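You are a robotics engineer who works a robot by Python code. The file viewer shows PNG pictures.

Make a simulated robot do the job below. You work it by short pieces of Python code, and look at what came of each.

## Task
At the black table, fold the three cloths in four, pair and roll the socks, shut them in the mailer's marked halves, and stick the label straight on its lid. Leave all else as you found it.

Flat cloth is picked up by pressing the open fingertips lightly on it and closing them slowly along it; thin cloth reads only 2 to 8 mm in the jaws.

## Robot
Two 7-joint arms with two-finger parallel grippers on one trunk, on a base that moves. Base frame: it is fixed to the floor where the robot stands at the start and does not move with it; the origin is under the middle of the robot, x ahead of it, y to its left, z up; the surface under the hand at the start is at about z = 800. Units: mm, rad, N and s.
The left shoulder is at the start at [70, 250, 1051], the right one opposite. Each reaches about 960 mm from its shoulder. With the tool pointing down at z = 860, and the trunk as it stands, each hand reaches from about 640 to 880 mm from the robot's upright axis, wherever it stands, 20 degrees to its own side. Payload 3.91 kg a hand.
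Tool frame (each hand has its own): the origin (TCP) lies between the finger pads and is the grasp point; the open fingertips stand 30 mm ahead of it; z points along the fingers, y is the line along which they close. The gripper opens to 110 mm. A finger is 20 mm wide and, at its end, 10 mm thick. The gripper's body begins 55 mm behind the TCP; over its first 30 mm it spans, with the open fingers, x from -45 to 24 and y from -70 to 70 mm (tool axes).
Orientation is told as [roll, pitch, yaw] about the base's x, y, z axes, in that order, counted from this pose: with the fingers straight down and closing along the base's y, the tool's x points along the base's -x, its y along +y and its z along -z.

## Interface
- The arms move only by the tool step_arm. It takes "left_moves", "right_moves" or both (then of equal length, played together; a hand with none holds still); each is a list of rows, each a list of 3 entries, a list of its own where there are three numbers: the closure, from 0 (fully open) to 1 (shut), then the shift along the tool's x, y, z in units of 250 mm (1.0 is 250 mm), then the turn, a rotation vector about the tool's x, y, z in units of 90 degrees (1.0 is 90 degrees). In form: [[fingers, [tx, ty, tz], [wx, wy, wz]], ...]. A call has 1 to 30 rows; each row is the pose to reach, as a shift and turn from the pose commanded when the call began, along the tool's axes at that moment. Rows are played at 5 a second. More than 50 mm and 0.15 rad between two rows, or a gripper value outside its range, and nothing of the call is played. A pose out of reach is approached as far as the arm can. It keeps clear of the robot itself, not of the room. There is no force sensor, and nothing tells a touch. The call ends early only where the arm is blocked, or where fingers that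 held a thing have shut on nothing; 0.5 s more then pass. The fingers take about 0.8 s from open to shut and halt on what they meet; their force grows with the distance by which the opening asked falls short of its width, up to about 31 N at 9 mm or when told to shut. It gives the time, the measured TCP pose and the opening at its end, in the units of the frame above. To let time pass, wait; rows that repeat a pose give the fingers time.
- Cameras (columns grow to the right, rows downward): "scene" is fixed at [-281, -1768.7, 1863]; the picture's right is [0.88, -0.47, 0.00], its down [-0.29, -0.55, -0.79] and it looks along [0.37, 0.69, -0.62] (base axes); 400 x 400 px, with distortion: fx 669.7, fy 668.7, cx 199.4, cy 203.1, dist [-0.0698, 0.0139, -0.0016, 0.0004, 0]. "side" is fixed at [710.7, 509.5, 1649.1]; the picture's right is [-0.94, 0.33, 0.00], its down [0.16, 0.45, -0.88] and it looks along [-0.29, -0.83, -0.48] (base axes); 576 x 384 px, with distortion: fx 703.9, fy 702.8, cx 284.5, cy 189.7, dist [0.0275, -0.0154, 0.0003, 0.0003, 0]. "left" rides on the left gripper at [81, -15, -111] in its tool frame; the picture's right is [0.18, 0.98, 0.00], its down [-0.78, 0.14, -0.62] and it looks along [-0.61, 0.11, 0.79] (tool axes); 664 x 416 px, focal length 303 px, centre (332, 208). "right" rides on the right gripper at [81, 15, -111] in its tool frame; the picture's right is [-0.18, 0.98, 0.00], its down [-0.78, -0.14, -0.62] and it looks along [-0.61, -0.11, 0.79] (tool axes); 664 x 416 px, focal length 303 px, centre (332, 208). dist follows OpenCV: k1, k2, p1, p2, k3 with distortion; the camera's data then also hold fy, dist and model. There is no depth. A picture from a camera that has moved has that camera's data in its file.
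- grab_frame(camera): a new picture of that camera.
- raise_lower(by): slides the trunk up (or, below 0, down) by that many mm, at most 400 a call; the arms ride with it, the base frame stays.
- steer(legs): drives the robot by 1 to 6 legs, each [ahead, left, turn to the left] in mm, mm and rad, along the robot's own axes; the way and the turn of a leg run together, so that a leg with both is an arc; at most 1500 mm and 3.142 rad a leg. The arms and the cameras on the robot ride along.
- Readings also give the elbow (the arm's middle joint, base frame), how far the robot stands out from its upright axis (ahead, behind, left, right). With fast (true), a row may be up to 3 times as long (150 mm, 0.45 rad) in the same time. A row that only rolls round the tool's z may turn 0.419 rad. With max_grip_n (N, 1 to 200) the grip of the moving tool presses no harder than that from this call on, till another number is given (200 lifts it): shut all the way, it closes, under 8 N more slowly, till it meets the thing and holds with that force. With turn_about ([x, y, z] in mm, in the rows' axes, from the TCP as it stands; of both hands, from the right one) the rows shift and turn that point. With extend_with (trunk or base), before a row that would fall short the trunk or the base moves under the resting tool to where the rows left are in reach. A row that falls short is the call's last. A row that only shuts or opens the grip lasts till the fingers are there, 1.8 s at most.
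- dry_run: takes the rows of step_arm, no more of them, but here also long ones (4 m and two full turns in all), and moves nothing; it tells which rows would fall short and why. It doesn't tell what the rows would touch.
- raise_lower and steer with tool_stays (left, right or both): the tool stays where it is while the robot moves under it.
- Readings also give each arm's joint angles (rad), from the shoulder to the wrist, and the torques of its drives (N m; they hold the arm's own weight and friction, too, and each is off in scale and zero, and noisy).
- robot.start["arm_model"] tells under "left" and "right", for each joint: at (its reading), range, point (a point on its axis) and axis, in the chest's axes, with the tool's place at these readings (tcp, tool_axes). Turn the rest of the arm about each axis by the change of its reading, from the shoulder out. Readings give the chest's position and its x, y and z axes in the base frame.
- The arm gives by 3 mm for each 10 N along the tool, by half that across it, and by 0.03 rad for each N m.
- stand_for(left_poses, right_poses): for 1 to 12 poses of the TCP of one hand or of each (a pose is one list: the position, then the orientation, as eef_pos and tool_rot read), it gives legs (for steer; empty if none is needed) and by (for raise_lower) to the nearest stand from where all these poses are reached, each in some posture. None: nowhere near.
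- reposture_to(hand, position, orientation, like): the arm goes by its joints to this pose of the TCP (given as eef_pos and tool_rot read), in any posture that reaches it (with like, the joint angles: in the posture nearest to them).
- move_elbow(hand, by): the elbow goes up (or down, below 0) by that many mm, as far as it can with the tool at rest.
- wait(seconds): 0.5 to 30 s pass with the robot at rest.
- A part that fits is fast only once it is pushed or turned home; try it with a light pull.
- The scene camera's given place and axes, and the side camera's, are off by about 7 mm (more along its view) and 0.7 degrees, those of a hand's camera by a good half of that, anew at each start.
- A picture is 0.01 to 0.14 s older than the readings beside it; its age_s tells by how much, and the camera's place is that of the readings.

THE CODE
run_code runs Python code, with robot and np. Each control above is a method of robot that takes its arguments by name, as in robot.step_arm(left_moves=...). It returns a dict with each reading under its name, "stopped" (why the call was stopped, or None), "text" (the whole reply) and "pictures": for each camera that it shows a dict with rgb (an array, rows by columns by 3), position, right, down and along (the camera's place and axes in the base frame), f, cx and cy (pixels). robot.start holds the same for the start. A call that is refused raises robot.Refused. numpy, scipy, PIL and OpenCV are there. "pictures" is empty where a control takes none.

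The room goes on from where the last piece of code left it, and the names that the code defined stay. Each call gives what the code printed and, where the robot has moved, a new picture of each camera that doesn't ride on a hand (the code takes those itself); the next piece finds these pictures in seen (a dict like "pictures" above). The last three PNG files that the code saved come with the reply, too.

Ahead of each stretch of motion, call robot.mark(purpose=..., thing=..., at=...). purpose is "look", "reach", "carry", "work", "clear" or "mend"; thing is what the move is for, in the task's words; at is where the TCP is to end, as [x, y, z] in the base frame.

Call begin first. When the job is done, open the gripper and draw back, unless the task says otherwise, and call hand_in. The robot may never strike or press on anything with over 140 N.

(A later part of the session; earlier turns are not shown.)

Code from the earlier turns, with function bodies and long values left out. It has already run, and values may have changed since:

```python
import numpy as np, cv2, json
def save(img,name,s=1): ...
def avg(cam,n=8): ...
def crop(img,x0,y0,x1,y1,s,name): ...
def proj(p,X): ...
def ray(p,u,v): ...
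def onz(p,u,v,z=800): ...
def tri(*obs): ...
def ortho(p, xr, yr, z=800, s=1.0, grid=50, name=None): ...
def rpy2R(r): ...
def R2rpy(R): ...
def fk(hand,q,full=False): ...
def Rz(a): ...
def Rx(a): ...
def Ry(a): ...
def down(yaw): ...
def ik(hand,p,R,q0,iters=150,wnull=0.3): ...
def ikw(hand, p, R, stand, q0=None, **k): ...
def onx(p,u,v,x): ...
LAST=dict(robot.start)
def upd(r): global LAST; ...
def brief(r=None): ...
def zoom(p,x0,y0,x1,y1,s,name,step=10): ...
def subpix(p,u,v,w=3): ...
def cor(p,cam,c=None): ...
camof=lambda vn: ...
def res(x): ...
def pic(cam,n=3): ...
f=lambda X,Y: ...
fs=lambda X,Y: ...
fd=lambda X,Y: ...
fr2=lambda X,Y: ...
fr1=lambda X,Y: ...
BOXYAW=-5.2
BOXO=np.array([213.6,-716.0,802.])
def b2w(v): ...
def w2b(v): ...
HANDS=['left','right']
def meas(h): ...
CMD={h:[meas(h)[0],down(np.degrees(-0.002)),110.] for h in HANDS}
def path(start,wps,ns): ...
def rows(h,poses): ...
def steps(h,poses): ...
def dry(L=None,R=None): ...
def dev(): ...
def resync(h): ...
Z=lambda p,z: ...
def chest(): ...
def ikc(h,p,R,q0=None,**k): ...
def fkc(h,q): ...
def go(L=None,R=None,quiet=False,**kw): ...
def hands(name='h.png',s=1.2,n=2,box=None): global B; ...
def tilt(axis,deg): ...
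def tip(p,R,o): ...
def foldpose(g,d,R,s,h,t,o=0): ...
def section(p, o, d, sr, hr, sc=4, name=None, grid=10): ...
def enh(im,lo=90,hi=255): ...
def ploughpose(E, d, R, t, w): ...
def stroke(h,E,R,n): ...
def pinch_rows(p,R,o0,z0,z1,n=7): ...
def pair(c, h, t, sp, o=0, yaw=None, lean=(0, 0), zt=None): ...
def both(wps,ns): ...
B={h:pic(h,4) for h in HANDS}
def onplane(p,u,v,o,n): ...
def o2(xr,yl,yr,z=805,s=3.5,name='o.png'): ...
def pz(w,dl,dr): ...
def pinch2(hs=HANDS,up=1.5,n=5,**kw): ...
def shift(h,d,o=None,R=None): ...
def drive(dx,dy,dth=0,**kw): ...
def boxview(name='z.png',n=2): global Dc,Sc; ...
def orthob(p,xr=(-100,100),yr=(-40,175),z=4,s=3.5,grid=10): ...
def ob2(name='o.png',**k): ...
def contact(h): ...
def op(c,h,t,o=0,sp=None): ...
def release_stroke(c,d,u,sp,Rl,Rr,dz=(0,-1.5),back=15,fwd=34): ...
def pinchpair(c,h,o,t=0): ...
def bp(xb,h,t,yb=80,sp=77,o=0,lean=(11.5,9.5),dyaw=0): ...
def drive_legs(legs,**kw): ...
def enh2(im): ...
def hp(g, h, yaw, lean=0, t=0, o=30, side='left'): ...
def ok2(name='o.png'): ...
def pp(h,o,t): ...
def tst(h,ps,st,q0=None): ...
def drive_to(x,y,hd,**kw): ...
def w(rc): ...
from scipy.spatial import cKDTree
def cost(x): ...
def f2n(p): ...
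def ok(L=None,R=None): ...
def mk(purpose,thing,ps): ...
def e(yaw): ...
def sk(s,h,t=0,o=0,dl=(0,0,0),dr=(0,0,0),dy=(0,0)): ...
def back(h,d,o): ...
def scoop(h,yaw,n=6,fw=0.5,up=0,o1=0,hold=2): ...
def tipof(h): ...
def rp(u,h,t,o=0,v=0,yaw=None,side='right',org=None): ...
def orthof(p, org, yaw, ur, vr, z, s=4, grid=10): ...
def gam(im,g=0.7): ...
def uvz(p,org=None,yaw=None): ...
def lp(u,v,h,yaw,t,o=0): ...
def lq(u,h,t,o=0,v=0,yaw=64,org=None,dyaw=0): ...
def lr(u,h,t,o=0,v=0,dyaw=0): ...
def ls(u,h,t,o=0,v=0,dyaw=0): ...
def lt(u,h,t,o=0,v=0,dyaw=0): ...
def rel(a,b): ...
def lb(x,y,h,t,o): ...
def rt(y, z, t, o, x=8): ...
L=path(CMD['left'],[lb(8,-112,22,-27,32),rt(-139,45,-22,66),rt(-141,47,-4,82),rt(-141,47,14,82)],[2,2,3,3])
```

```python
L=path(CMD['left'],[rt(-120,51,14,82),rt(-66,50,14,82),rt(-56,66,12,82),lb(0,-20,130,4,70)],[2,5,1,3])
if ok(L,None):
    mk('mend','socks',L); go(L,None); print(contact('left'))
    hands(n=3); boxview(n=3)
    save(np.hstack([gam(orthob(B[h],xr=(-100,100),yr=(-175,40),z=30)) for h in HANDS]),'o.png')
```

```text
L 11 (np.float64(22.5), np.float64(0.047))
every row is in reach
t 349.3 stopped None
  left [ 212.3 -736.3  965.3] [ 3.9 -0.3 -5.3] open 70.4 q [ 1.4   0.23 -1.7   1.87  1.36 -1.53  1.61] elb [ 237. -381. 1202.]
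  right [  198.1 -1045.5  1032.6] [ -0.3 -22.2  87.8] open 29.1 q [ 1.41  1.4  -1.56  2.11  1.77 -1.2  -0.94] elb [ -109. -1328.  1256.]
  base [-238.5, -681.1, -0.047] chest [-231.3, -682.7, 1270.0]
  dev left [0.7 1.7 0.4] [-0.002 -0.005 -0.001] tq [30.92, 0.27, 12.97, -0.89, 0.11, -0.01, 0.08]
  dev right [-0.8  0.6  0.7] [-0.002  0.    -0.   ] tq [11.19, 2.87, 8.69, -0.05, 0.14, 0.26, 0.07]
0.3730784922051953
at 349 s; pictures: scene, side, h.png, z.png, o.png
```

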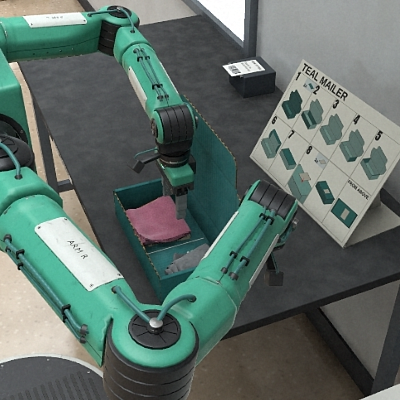

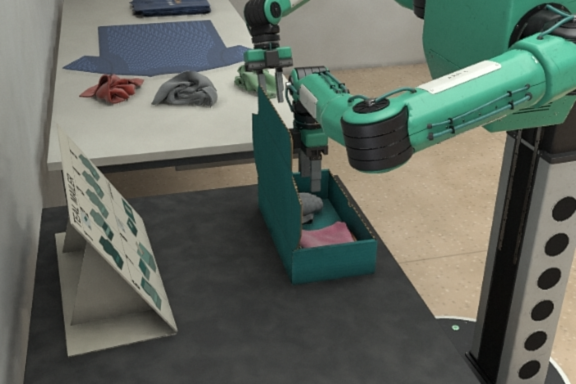

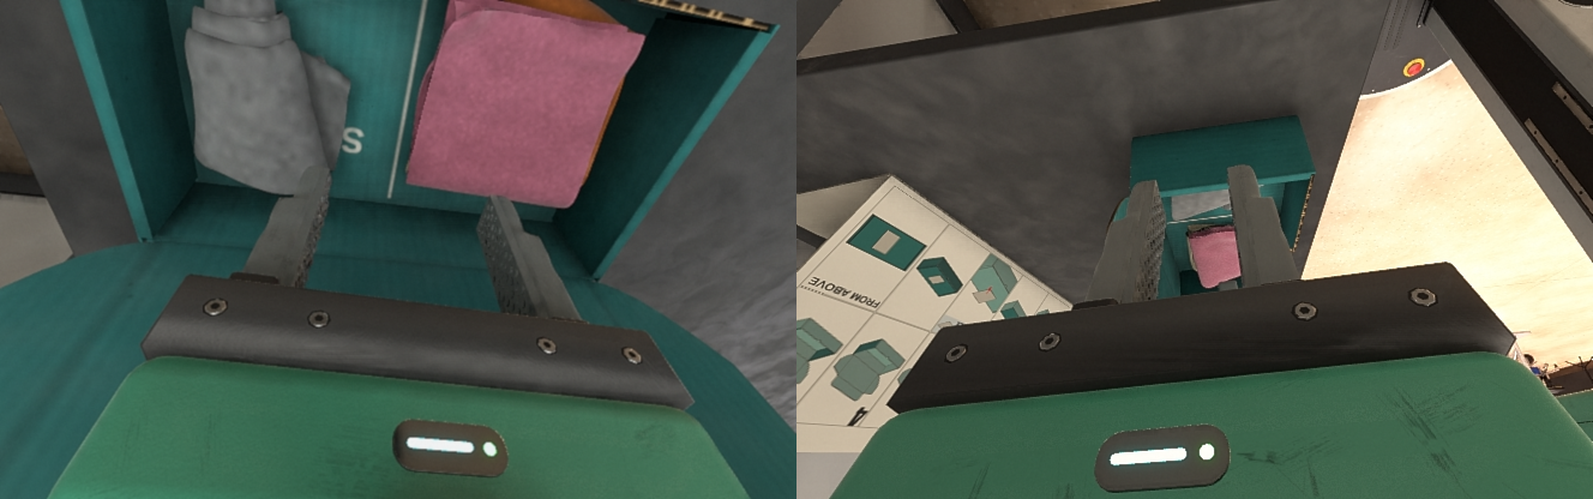

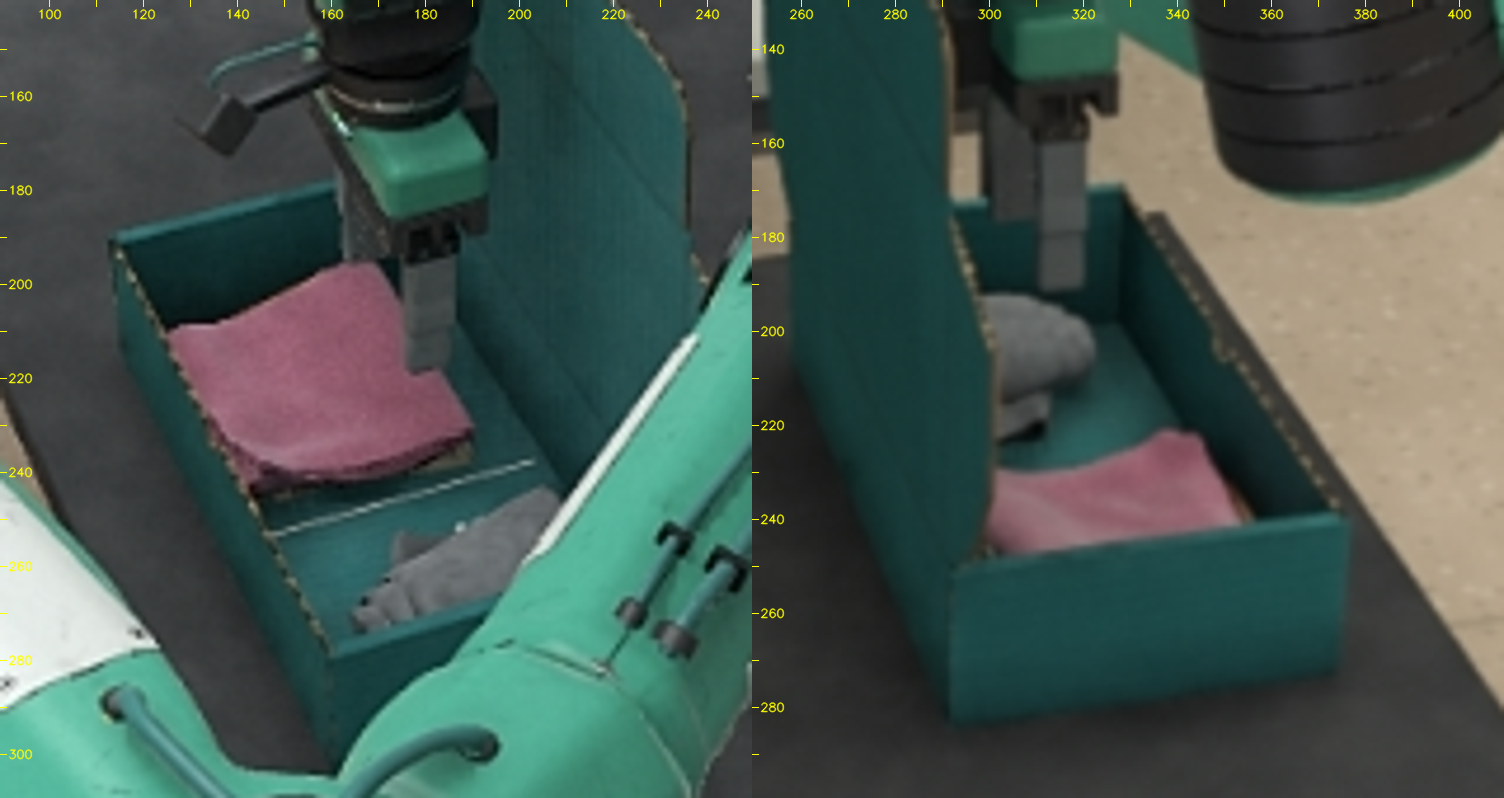

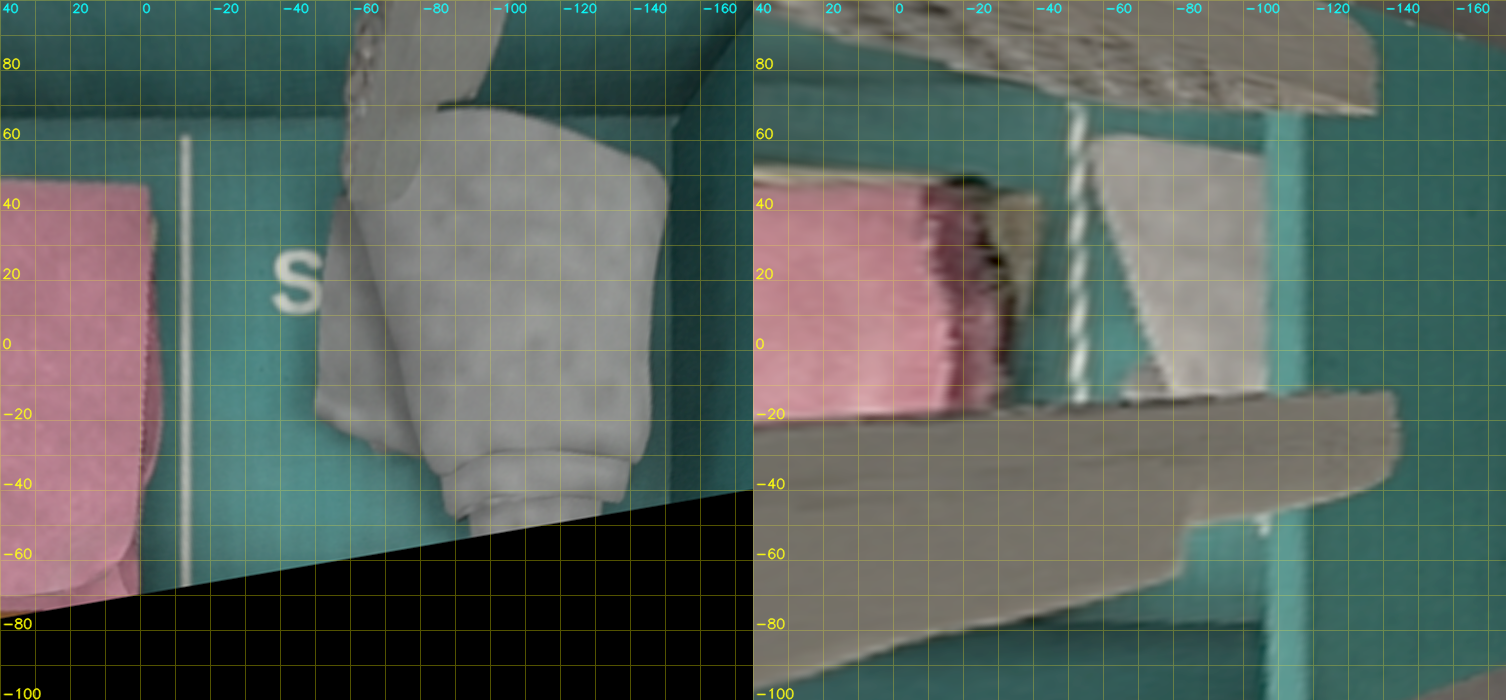

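```python
Sc=pic('scene',8); Dc=pic('side',8)
def boxlines(phi=90,th=(0,0),beta=0):
    Ls=[]
    for z in (0,79):
        Ls.append([(-87,-165,z),(87,-165,z),(87,165,z),(-87,165,z),(-87,-165,z)])
    for x in (-87,87):
        for y in (-165,165): Ls.append([(x,y,0),(x,y,79)])
    Ls.append([(-85,-155.6,79),(85,-155.6,79)]); Ls.append([(-85,155.6,79),(85,155.6,79)])
    Ls.append([(-85,-155.6,3),(85,-155.6,3),(85,155.6,3),(-85,155.6,3),(-85,-155.6,3)]); Ls.append([(-78,0,3),(78,0,3)])
    ph=np.radians(phi); H=np.array([85,0,80.]); d=np.array([-np.cos(ph),0,np.sin(ph)]); n=np.array([-np.sin(ph),0,-np.cos(ph)]); Y=np.array([0,1.,0])
    Ls.append([H-153*Y,H-153*Y+168*d,H+153*Y+168*d,H+153*Y,H-153*Y])
    for sg,t in zip((1,-1),th):
        r=sg*Y*np.cos(np.radians(t))+n*np.sin(np.radians(t))
        Ls.append([H+sg*153*Y+s*d+q*r for s,q in ((2,0),(10,22),(35,50),(76,68),(139,68),(163,0))])
    b=np.radians(beta); f=d*np.cos(b)+n*np.sin(b)
    Ls.append([H+168*d+y*Y+q*f for y,q in ((-149,0),(-149,45),(-143,62),(-130,70),(130,70),(143,62),(149,45),(149,0))])
    return Ls
def overlay(p,box=None,s=3,**k):
    h,w=p['rgb'].shape[:2]; x0,y0,x1,y1=box or (0,0,w,h)
    im=zoom(p,x0,y0,x1,y1,s,None,step=20); im=gam(im,0.75); ov=im.copy()
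    for Lq in boxlines(**k):
        P=np.array(Lq,float); P=np.vstack([np.linspace(P[i],P[i+1],12) for i in range(len(P)-1)])
        W=P@Rz(BOXYAW).T+BOXO; dep=(W-p['position'])@p['along']; uv=proj(p,W)
        q=((uv-[x0,y0]+0.5)*s-0.5)
        for i in range(len(q)-1):
            if dep[i]>15 and dep[i+1]>15 and np.abs(q[i:i+2]).max()<5000: cv2.line(ov,tuple(np.round(q[i]*4).astype(int)),tuple(np.round(q[i+1]*4).astype(int)),(255,60,60),1,cv2.LINE_AA,2)
    return cv2.addWeighted(ov,0.7,im,0.3,0)
BOXO0=np.array(BOXO,float).copy(); BOXYAW0=BOXYAW
BOXO=b2w([0,-10.5,0])
save(np.hstack([overlay(Sc,(100,80,260,320),4),overlay(Dc,(235,60,395,300),4)]),'z.png')
save(np.hstack([overlay(B['left'],(0,0,664,260),1.6),overlay(B['right'],(240,70,470,270),2.08)]),'o.png')
```

```text
at 349 s; pictures: z.png, o.png
```

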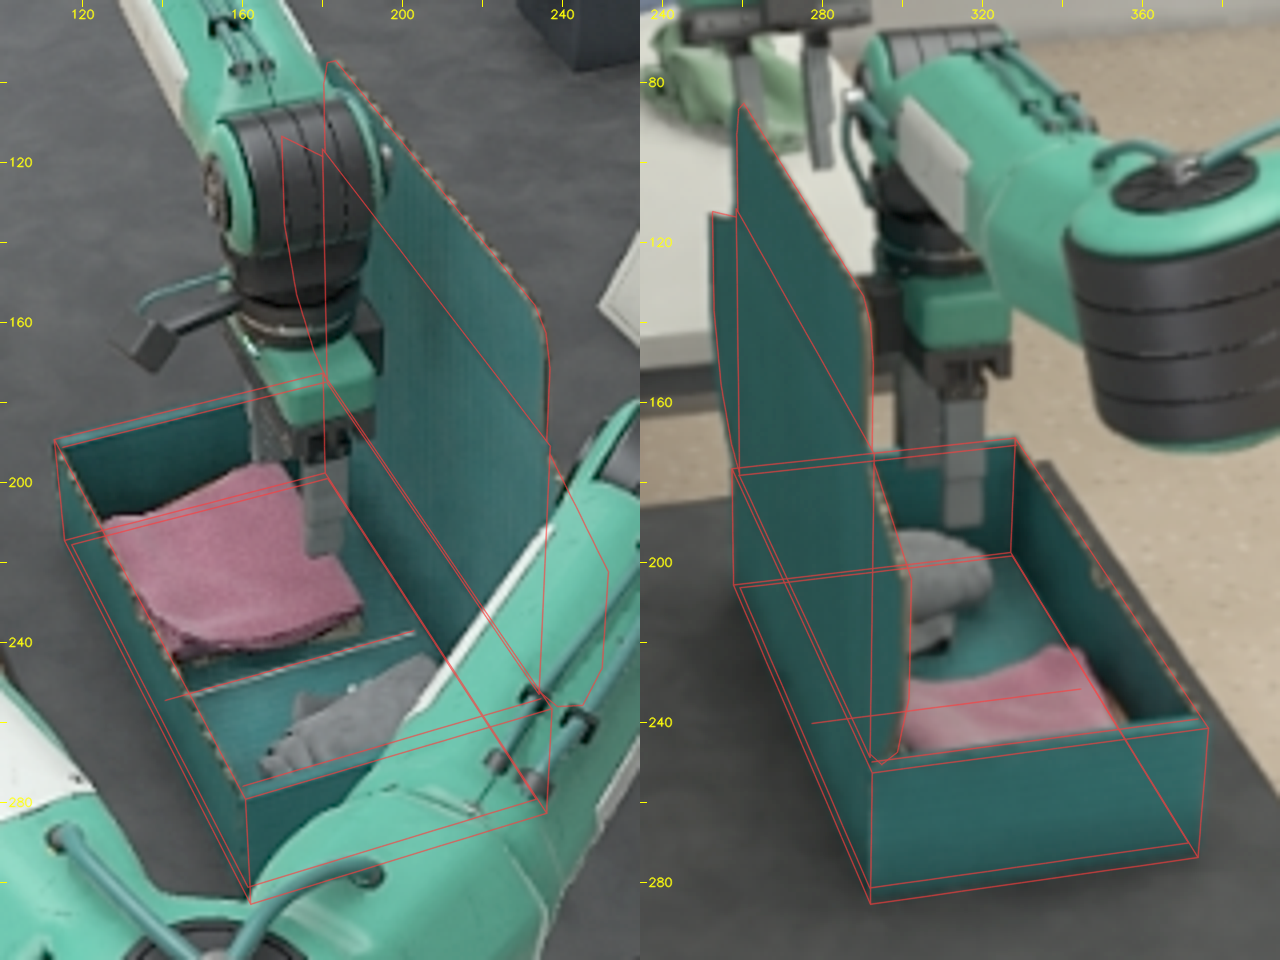

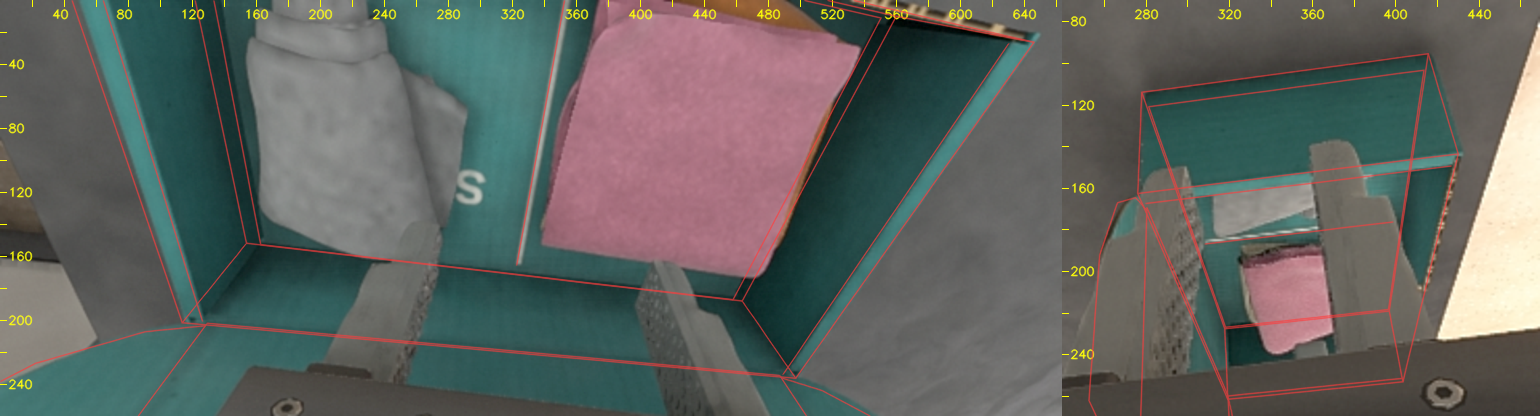

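```python
from matplotlib.path import Path as MP
```

```text
Traceback (most recent call last):
  File "code133", line 1, in <module>
    from matplotlib.path import Path as MP
ModuleNotFoundError: No module named 'matplotlib'
at 349 s; pictures: none, as the robot has not moved
```

```python
def grid3(xr,yr,zr,d=5):
    g=[np.linspace(a,b,max(2,int(np.ceil((b-a)/d))+1)) for a,b in (xr,yr,zr)]
    P=np.stack(np.meshgrid(*g,indexing='ij'),-1); m=np.zeros(P.shape[:3],bool); m[[0,-1]]=True; m[:,[0,-1]]=True; m[:,:,[0,-1]]=True
    return P[m]
def handpts(h,o):
    F=[]
    for s in (1,-1):
        a=grid3((-10,10),(o/2,o/2+10),(10,30),4); b=grid3((-11,11),(o/2,o/2+18),(-55,10),5)
        F.append(np.vstack([a,b])*[1,s,1])
    cy=-15 if h=='left' else 15
    ang=np.linspace(0,2*np.pi,36,endpoint=False)
    cyl=np.array([(r*np.cos(a),r*np.sin(a),z) for z,r in [(z,44) for z in range(-125,-150,-8)]+[(z,62) for z in range(-150,-245,-8)] for a in ang])
    body=np.vstack([grid3((-45,24),(-70,70),(-85,-55),6),grid3((-45,30),(-66,66),(-125,-85),7),cyl,grid3((60,108),(cy-22,cy+22),(-140,-92),7)])
    return np.vstack(F),body
def poly_pts(P2,d=3):
    P2=np.array(P2,np.float32); lo=P2.min(0); hi=P2.max(0)
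    G=np.stack(np.meshgrid(np.arange(lo[0],hi[0]+.1,d),np.arange(lo[1],hi[1]+.1,d),indexing='ij'),-1).reshape(-1,2)
    G=np.array([g for g in G if cv2.pointPolygonTest(P2,(float(g[0]),float(g[1])),False)>=0])
    E=np.vstack([np.linspace(P2[i],P2[(i+1)%len(P2)],int(np.linalg.norm(P2[i]-P2[(i+1)%len(P2)])/d)+2) for i in range(len(P2))])
    return np.vstack([G,E])
DUST2=poly_pts([(2,0),(10,20),(35,50),(76,68),(139,68),(163,0)]); LID2=poly_pts([(0,-153),(168,-153),(168,153),(0,153)],4)
TUCK2=poly_pts([(0,-149),(45,-149),(62,-143),(70,-130),(70,130),(62,143),(45,149),(0,149)],3)
TRAY=np.vstack([grid3((-87,-85),(-165,165),(0,79),4),grid3((85,87),(-165,165),(0,79),4),grid3((-87,87),(155.6,165),(0,79),4),grid3((-87,87),(-165,-155.6),(0,79),4),grid3((-75,48),(5,135),(3,52),8),grid3((-55,62),(-140,-55),(3,62),8)])
TT=cKDTree(TRAY); HB=np.array([85,0,80.]); YB=np.array([0,1.,0])
def lidax(phi):
    ph=np.radians(phi); return np.array([-np.cos(ph),0,np.sin(ph)]),np.array([-np.sin(ph),0,-np.cos(ph)])
def panels(phi=90,th=(0,0),beta=0):
    d,n=lidax(phi); out={'lid':HB+LID2[:,:1]*d+LID2[:,1:]*YB}
    for nm,sg,t in zip(('dustL','dustR'),(1,-1),th):
        r=sg*YB*np.cos(np.radians(t))+n*np.sin(np.radians(t)); out[nm]=HB+sg*153*YB+DUST2[:,:1]*d+DUST2[:,1:]*r
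    b=np.radians(beta); out['tuck']=HB+168*d+TUCK2[:,:1]*(d*np.cos(b)+n*np.sin(b))+TUCK2[:,1:]*YB
    return out
def clear(h,poses,states,show=True):
    res={}
    for i,(p,Rm,o) in enumerate(poses):
        stt=states[i] if isinstance(states,list) else states
        pn={k:cKDTree(v) for k,v in panels(**stt).items()}; pn['tray']=TT
        for nm,P in zip(('fing','body'),handpts(h,o)):
            W=(P@Rm.T+p-BOXO)@Rz(BOXYAW)
            for k,T_ in pn.items():
                dd=T_.query(W,distance_upper_bound=60)[0].min()
                if dd<res.get((nm,k),(60,0))[0]: res[(nm,k)]=(round(float(dd),1),i)
            zz=W[:,2].min()
            if zz<res.get((nm,'table'),(60,0))[0]: res[(nm,'table')]=(round(float(zz),1),i)
    if show: print(h,res)
    return res
def hh(L,R):
    best=(1e9,0)
    for i,(a,b) in enumerate(zip(L,R)):
        A=np.vstack(handpts('left',a[2]))@a[1].T+a[0]; Bq=np.vstack(handpts('right',b[2]))@b[1].T+b[0]
        best=min(best,(round(float(cKDTree(A).query(Bq)[0].min()),1),i))
    return best
RB=lambda: Rz(BOXYAW)
def bpose(tipb,zb,xb,o):
    zb=np.array(zb,float); zb/=np.linalg.norm(zb); xb=np.array(xb,float); xb=xb-zb*(xb@zb); xb/=np.linalg.norm(xb)
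    return tip(b2w(tipb),RB()@np.c_[xb,np.cross(zb,xb),zb],o)
def df(sg,th,r=42,s=120,al=30,o=7,phi=90,backoff=0,side=0):
    d,n=lidax(phi); t=np.radians(th); a=np.radians(al)
    rho=sg*YB*np.cos(t)+n*np.sin(t); tan=-sg*YB*np.sin(t)+n*np.cos(t)
    z=-rho*np.sin(a)-d*np.cos(a); x=rho*np.cos(a)-d*np.sin(a)
    return bpose(HB+sg*153*YB+rho*r+d*s-z*backoff+tan*side,z,x,o)
def freeb(tipb,sg,th,al,o):
    t=np.radians(th); a=np.radians(al); rho=np.array([-np.sin(t),sg*np.cos(t),0]); d=np.array([0,0,1.])
    return bpose(tipb,-rho*np.sin(a)-d*np.cos(a),rho*np.cos(a)-d*np.sin(a),o)
L=path(CMD['left'],[freeb((-25,90,195),1,58,10,50),freeb((25,212,250),1,18,25,36),df(1,0,o=32,backoff=52)],[5,6,3])
R=path(CMD['right'],[df(-1,0,o=32,backoff=52)],[14])
ok(L,R); clear('left',L,{}); clear('right',R,{})
ps={h:[df(sg,t) for t in range(0,116,8)] for h,sg in (('left',1),('right',-1))}
sts=[dict(th=(t,t)) for t in range(0,116,8)]
for h in HANDS: clear(h,ps[h],sts)
print(hh(ps['left'],ps['right']))
x0,y0,th=LAST['robot x, y, heading']; stn=(x0,y0,np.degrees(th),1271)
for h in HANDS:
    for x in tst(h,ps[h],stn)[::7]: print(h,x)
```

```text
L 14 (np.float64(30.6), np.float64(0.124))
R 14 (np.float64(8.3), np.float64(0.01))
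every row is in reach
left {('body', 'lid'): (45.3, 0), ('body', 'tuck'): (40.8, 0), ('fing', 'dustL'): (26.5, 12), ('fing', 'lid'): (59.3, 12)}
right {('fing', 'dustR'): (23.7, 10)}
left {('fing', 'lid'): (25.9, 14), ('fing', 'dustL'): (3.5, 0), ('fing', 'tuck'): (39.6, 14), ('body', 'dustL'): (55.5, 0), ('body', 'tuck'): (16.0, 14), ('body', 'lid'): (49.3, 14)}
right {('fing', 'lid'): (25.9, 14), ('fing', 'dustR'): (3.5, 0), ('fing', 'tuck'): (39.6, 14), ('body', 'dustR'): (55.5, 0), ('body', 'tuck'): (16.0, 14), ('body', 'lid'): (49.3, 14)}
(52.3, 14)
left (np.float64(0.0), np.float64(0.64), 4, [1.14, 0.91, -1.23, 1.87, 1.68, -1.25, -0.75])
left (np.float64(0.0), np.float64(0.25), 4, [1.14, 0.95, -1.34, 2.27, 0.99, -1.22, 0.69])
left (np.float64(0.0), np.float64(0.31), 4, [1.56, 0.53, -1.81, 2.21, 0.96, -1.62, 2.06])
right (np.float64(0.0), np.float64(0.58), 4, [1.06, 1.06, -1.16, 1.94, 1.69, -1.23, -0.76])
right (np.float64(0.0), np.float64(0.18), 4, [1.06, 1.09, -1.26, 2.33, 0.98, -1.2, 0.7])
right (np.float64(0.0), np.float64(0.23), 4, [1.54, 0.67, -1.8, 2.28, 0.93, -1.66, 2.08])
at 349 s; pictures: scene, side
```

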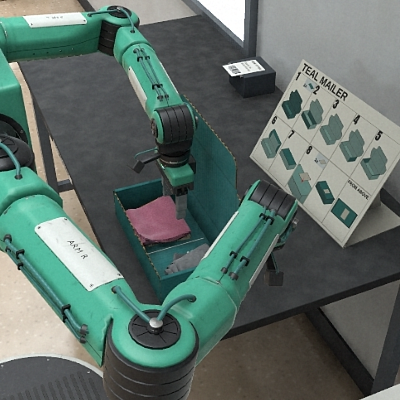

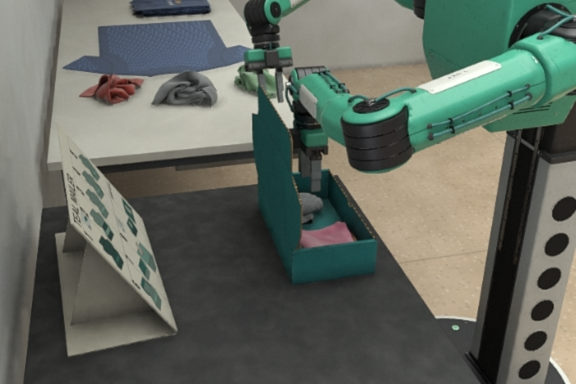

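```python
L=path(CMD['left'],[freeb((-25,90,195),1,58,10,50),freeb((25,212,250),1,18,25,36),df(1,0,o=32,backoff=50),df(1,0,o=30,backoff=25),df(1,0,o=24)],[5,6,3,2,2])
R=path(CMD['right'],[df(-1,0,o=30,backoff=50),df(-1,0,o=30,backoff=25),df(-1,0,o=24)],[14,2,2])
clear('left',L,{}); clear('right',R,{})
if ok(L,R):
    mk('reach','mailer dust flaps',L); go(L,R)
    hands(n=2); Sc=pic('scene',4); Dc=pic('side',4)
    save(np.hstack([overlay(Sc,(100,80,280,320),3.5),overlay(Dc,(225,60,405,300),3.5)]),'z.png')
    save(np.hstack([overlay(B[h],(130,0,530,260),2) for h in HANDS]),'o.png')
```

```text
left {('body', 'lid'): (45.3, 0), ('body', 'tuck'): (40.8, 0), ('fing', 'dustL'): (12.0, 17), ('fing', 'lid'): (35.4, 17), ('fing', 'tuck'): (54.2, 17), ('body', 'dustL'): (55.5, 17)}
right {('fing', 'dustR'): (12.0, 17), ('fing', 'lid'): (35.4, 17), ('fing', 'tuck'): (54.2, 17), ('body', 'tuck'): (49.6, 17), ('body', 'dustR'): (55.5, 17)}
L 18 (np.float64(30.7), np.float64(0.124))
R 18 (np.float64(14.9), np.float64(0.01))
every row is in reach
t 354.1 stopped None
  left [ 316.6 -523.5 1027.6] [ -0.1 -30.2 -95.3] open 24.1 q [ 1.42  0.96 -1.58  1.9   1.81 -1.07 -0.78] elb [ 105. -130. 1234.]
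  right [ 277.8 -942.  1028.8] [  0.1 -29.8  84.6] open 23.0 q [ 1.39  1.11 -1.55  1.97  1.79 -1.07 -0.76] elb [   -0. -1291.  1236.]
  base [-238.5, -681.1, -0.047] chest [-230.8, -681.0, 1271.1]
  dev left [ 0.3  1.5 -0.4] [-0.003  0.001 -0.002] tq [27.84, 4.31, 12.97, -0.88, 0.27, 0.6, 0.11]
  dev right [-0.5  1.3  0.8] [-0.003  0.002 -0.003] tq [16.56, 2.68, 9.52, 0.61, 0.23, 0.31, 0.14]
at 354 s; pictures: scene, side, h.png, z.png, o.png
```

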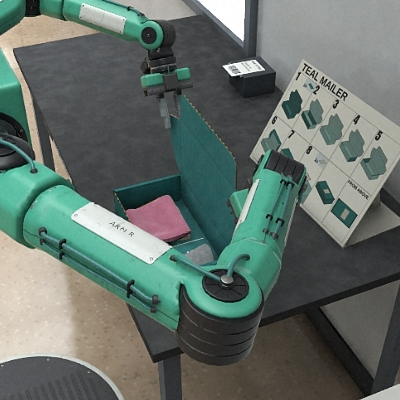

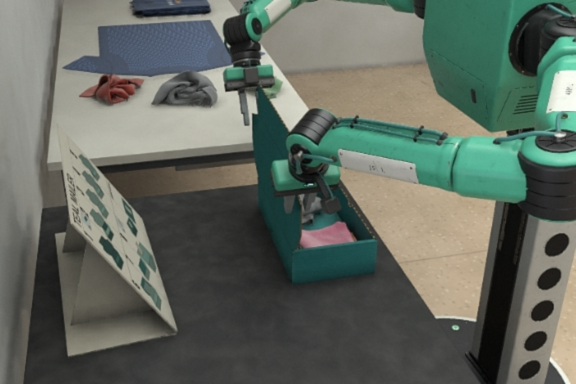

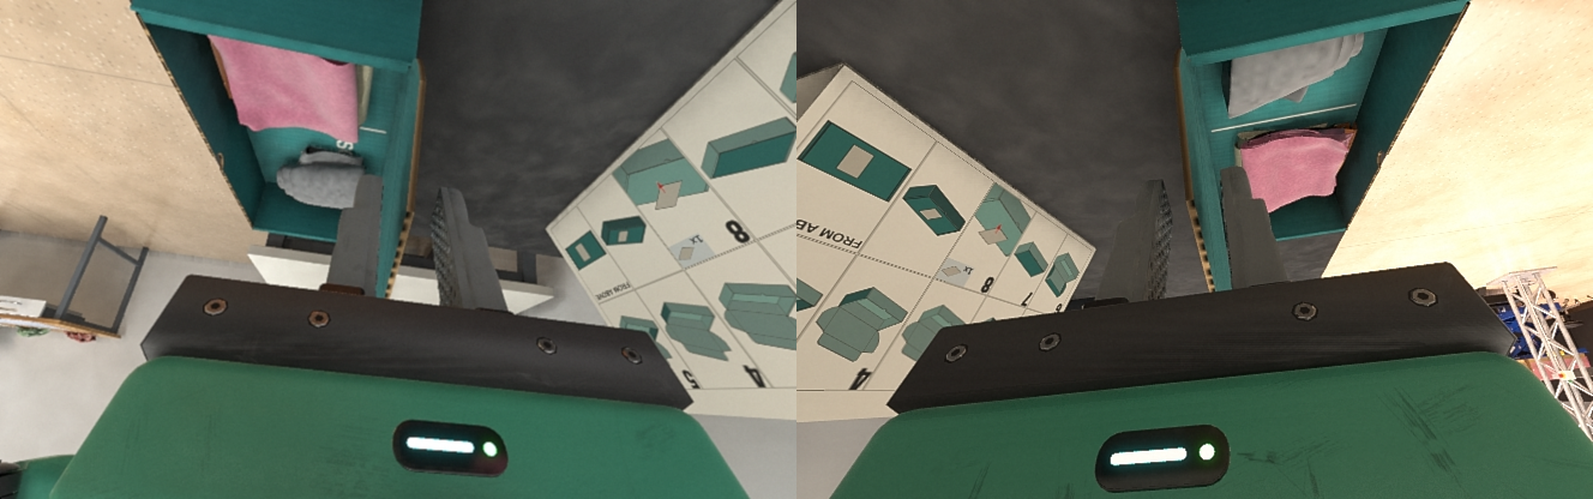

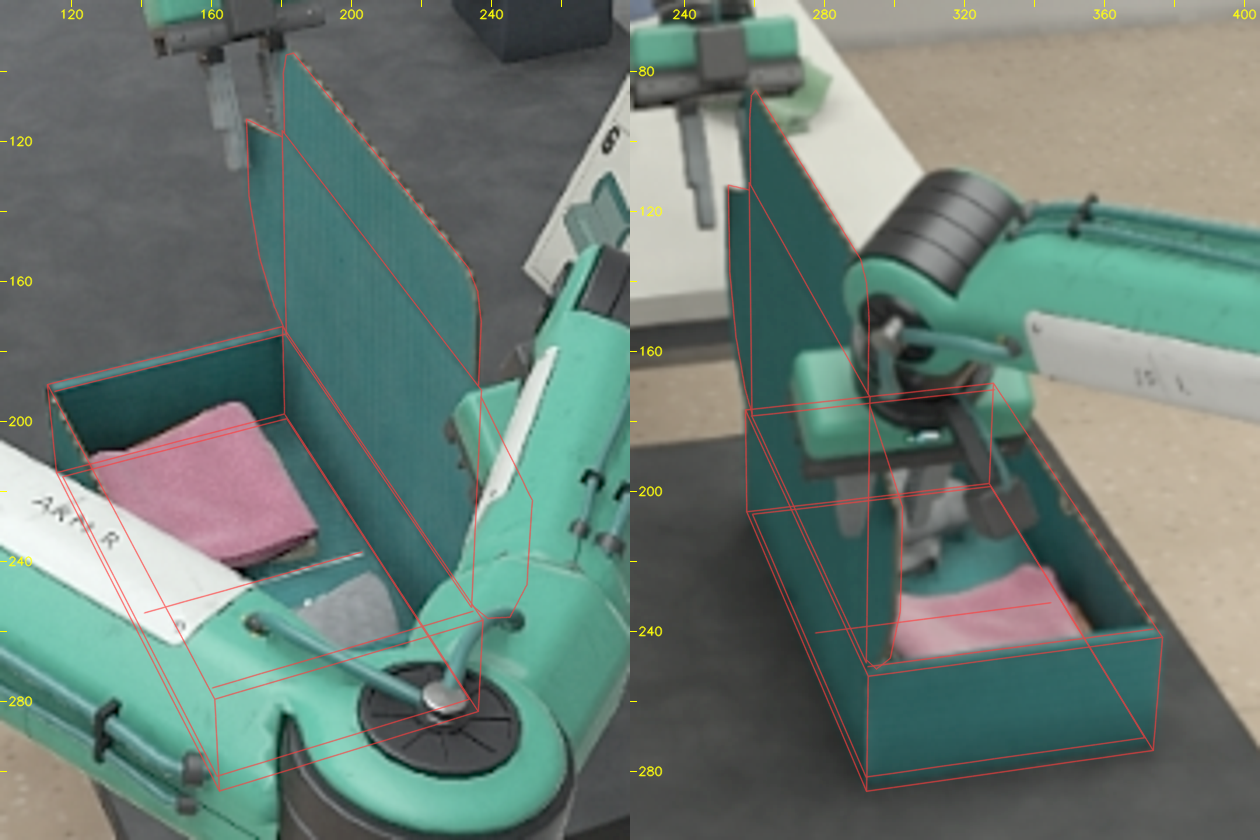

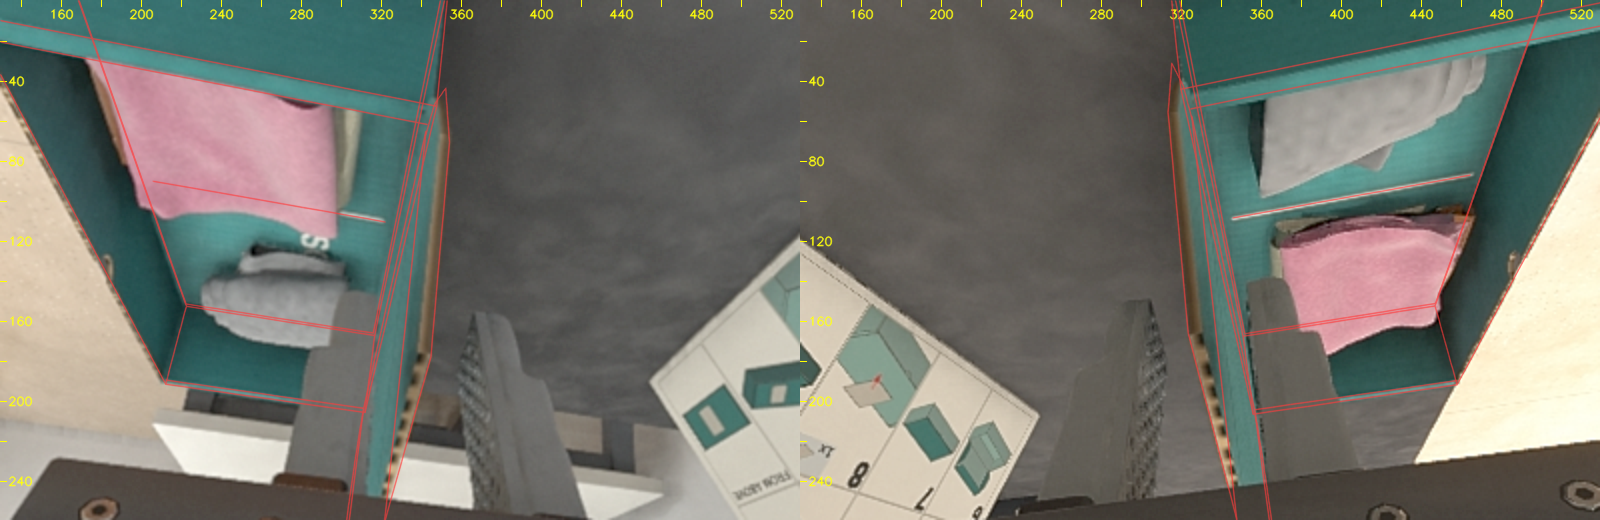

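```python
HB=np.array([83.7,0,80.])
def arc(sg,ths,o=7,**k): return [df(sg,t,o=o,**k) for t in ths]
ths=[0,0]+list(np.linspace(0,97,14)[1:])
L=arc(1,ths); R=arc(-1,ths); L[0]=df(1,0,o=14); R[0]=df(-1,0,o=14)
if ok(L,R):
    mk('work','mailer dust flaps',L); go(L,R)
    hands(n=2); Sc=pic('scene',4); Dc=pic('side',4)
    k=dict(th=(97,97))
    save(np.hstack([overlay(Sc,(100,80,280,320),3.5,**k),overlay(Dc,(225,60,405,300),3.5,**k)]),'z.png')
    save(np.hstack([overlay(B[h],(130,0,530,260),2,**k) for h in HANDS]),'o.png')
```

```text
L 15 (np.float64(7.4), np.float64(0.13))
R 15 (np.float64(7.4), np.float64(0.13))
every row is in reach
!!! stopped in row 13 (left hand): the held thing left the tool; the commanded pose is now the measured one {'stopped in row 13 (left hand)': 'the held thing left the tool; the commanded pose is now the measured one'}
t 357.0 stopped stopped in row 13 (left hand): the held thing left the tool; the commanded pose is now the measured one
  left [ 256.3 -561.4 1028. ] [  0.  -30.4 -19.2] open 6.6 q [ 1.38  0.85 -1.62  2.34  0.83 -1.35  1.28] elb [ 133. -160. 1216.]
  right [ 225.  -893.9 1028.7] [ -0.1 -30.1   8.7] open 6.5 q [ 1.32  0.99 -1.57  2.41  0.82 -1.37  1.29] elb [   38. -1266.  1212.]
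  base [-238.5, -681.1, -0.047] chest [-231.0, -681.3, 1271.0]
  dev left [ 3.4 22.1  0. ] [-0.001 -0.007 -0.366] tq [24.79, 3.02, 11.3, 0.1, -0.19, 0.65, 0.11]
  dev right [ -1.4 -19.5   0.7] [-0.002 -0.001  0.364] tq [15.44, 0.98, 8.0, 1.82, -0.46, 0.46, 0.12]
at 357 s; pictures: scene, side, h.png, z.png, o.png
```

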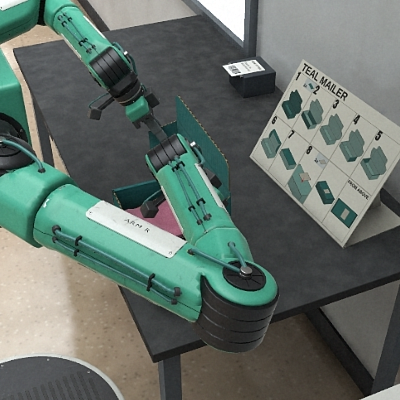

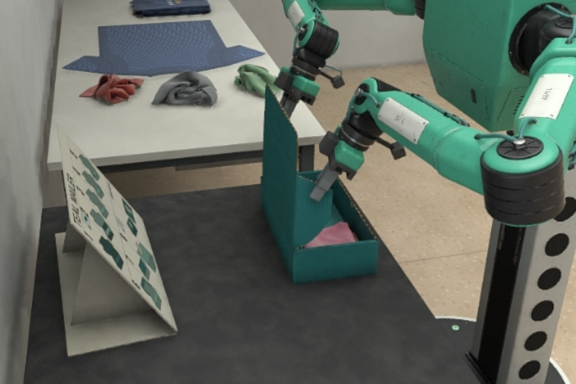

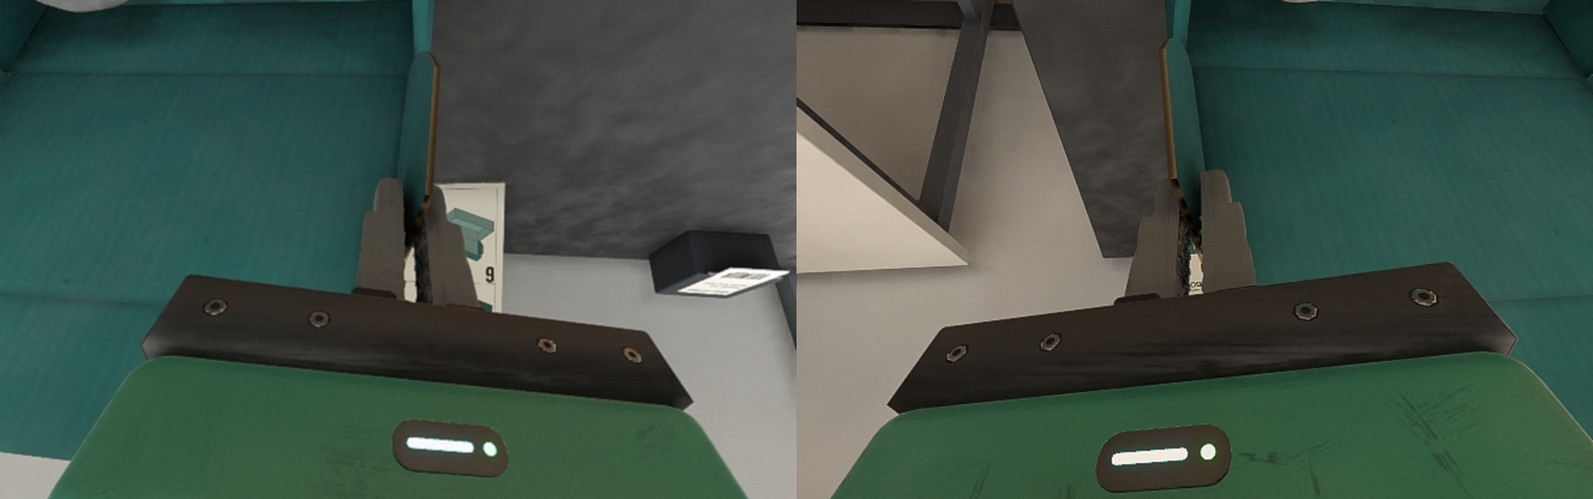

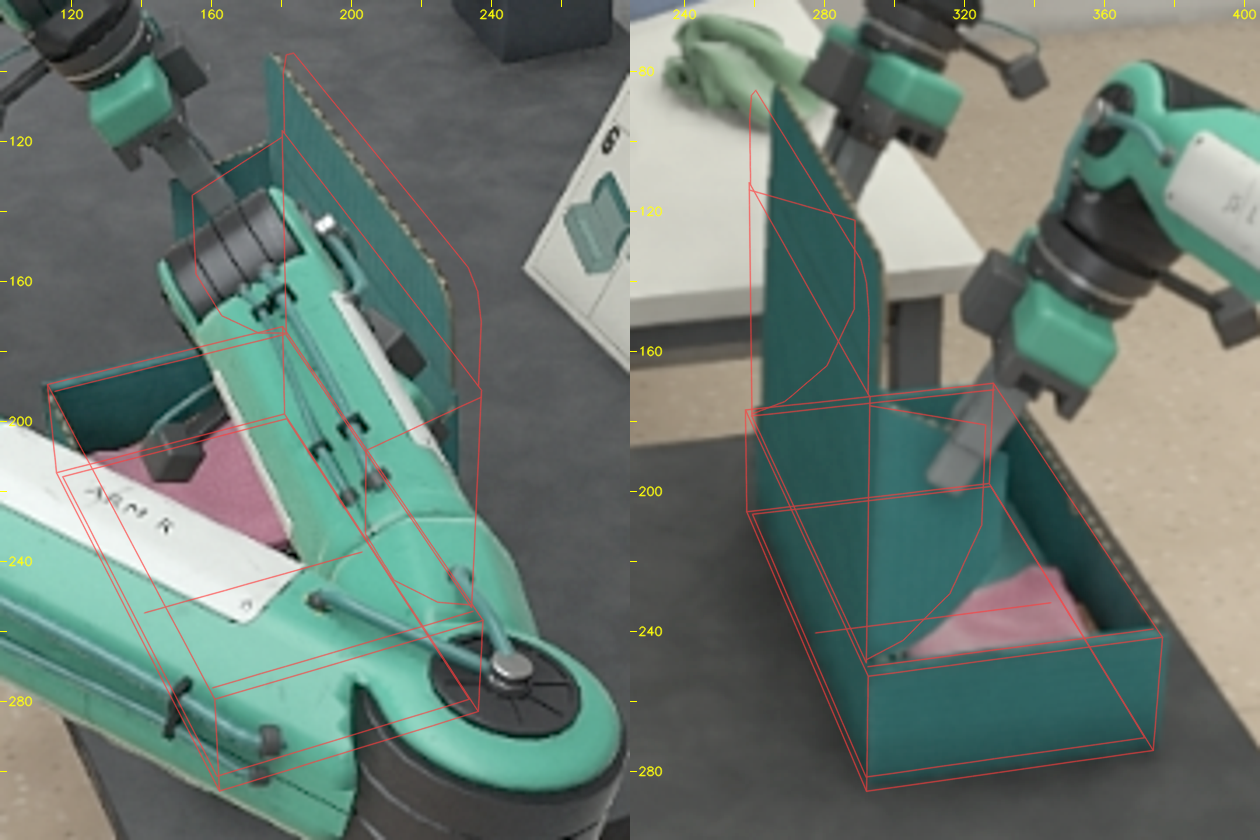

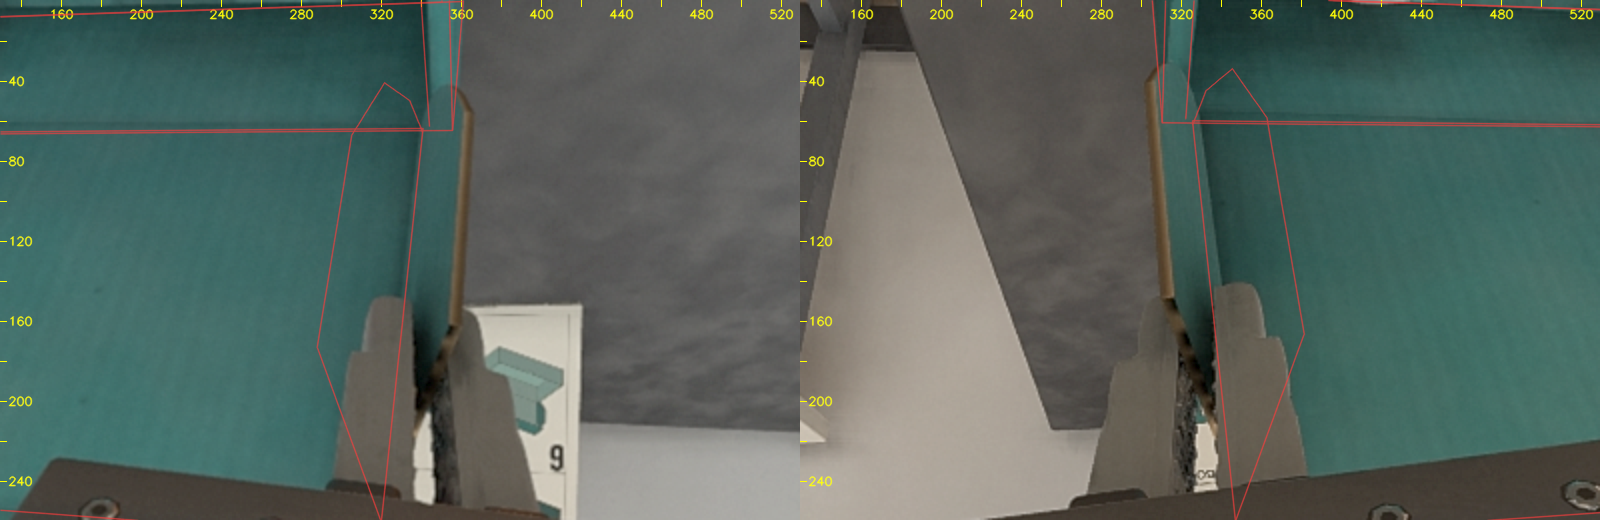

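```python
for h in HANDS: resync(h); CMD[h][2]=7
ths=list(np.linspace(76,100,4)[1:])
L=arc(1,ths); R=arc(-1,ths)
if ok(L,R):
    mk('work','mailer dust flaps',L); r=go(L,R)
    if r['stopped']:
        for h in HANDS: resync(h); CMD[h][2]=7
    hands(n=2); Sc=pic('scene',4); Dc=pic('side',4)
    k=dict(th=(100,100),phi=87)
    save(np.hstack([overlay(Sc,(100,80,280,320),3.5,**k),overlay(Dc,(225,60,405,300),3.5,**k)]),'z.png')
    save(np.hstack([overlay(B[h],(130,0,530,260),2,**k) for h in HANDS]),'o.png')
```

```text
L 3 (np.float64(9.5), np.float64(0.14))
R 3 (np.float64(8.0), np.float64(0.14))
every row is in reach
t 358.0 stopped None
  left [ 253.1 -585.9 1028. ] [  0.1 -30.1   4.9] open 6.6 q [ 1.35  0.65 -1.59  2.29  0.82 -1.68  1.75] elb [ 179. -224. 1197.]
  right [ 226.8 -872.1 1028.3] [  0.1 -30.2 -15.1] open 6.3 q [ 1.28  0.79 -1.52  2.37  0.79 -1.71  1.74] elb [   95. -1216.  1187.]
  base [-238.4, -681.1, -0.047] chest [-230.5, -681.1, 1271.3]
  dev left [0.  0.5 0. ] [ 0.002 -0.002  0.002] tq [26.38, 1.74, 11.37, 0.18, -0.4, 0.47, 0.19]
  dev right [-0.3 -0.6  0.3] [-0.    -0.004  0.002] tq [16.34, 0.38, 8.18, 2.14, -0.5, 0.22, 0.16]
at 358 s; pictures: scene, side, h.png, z.png, o.png
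```

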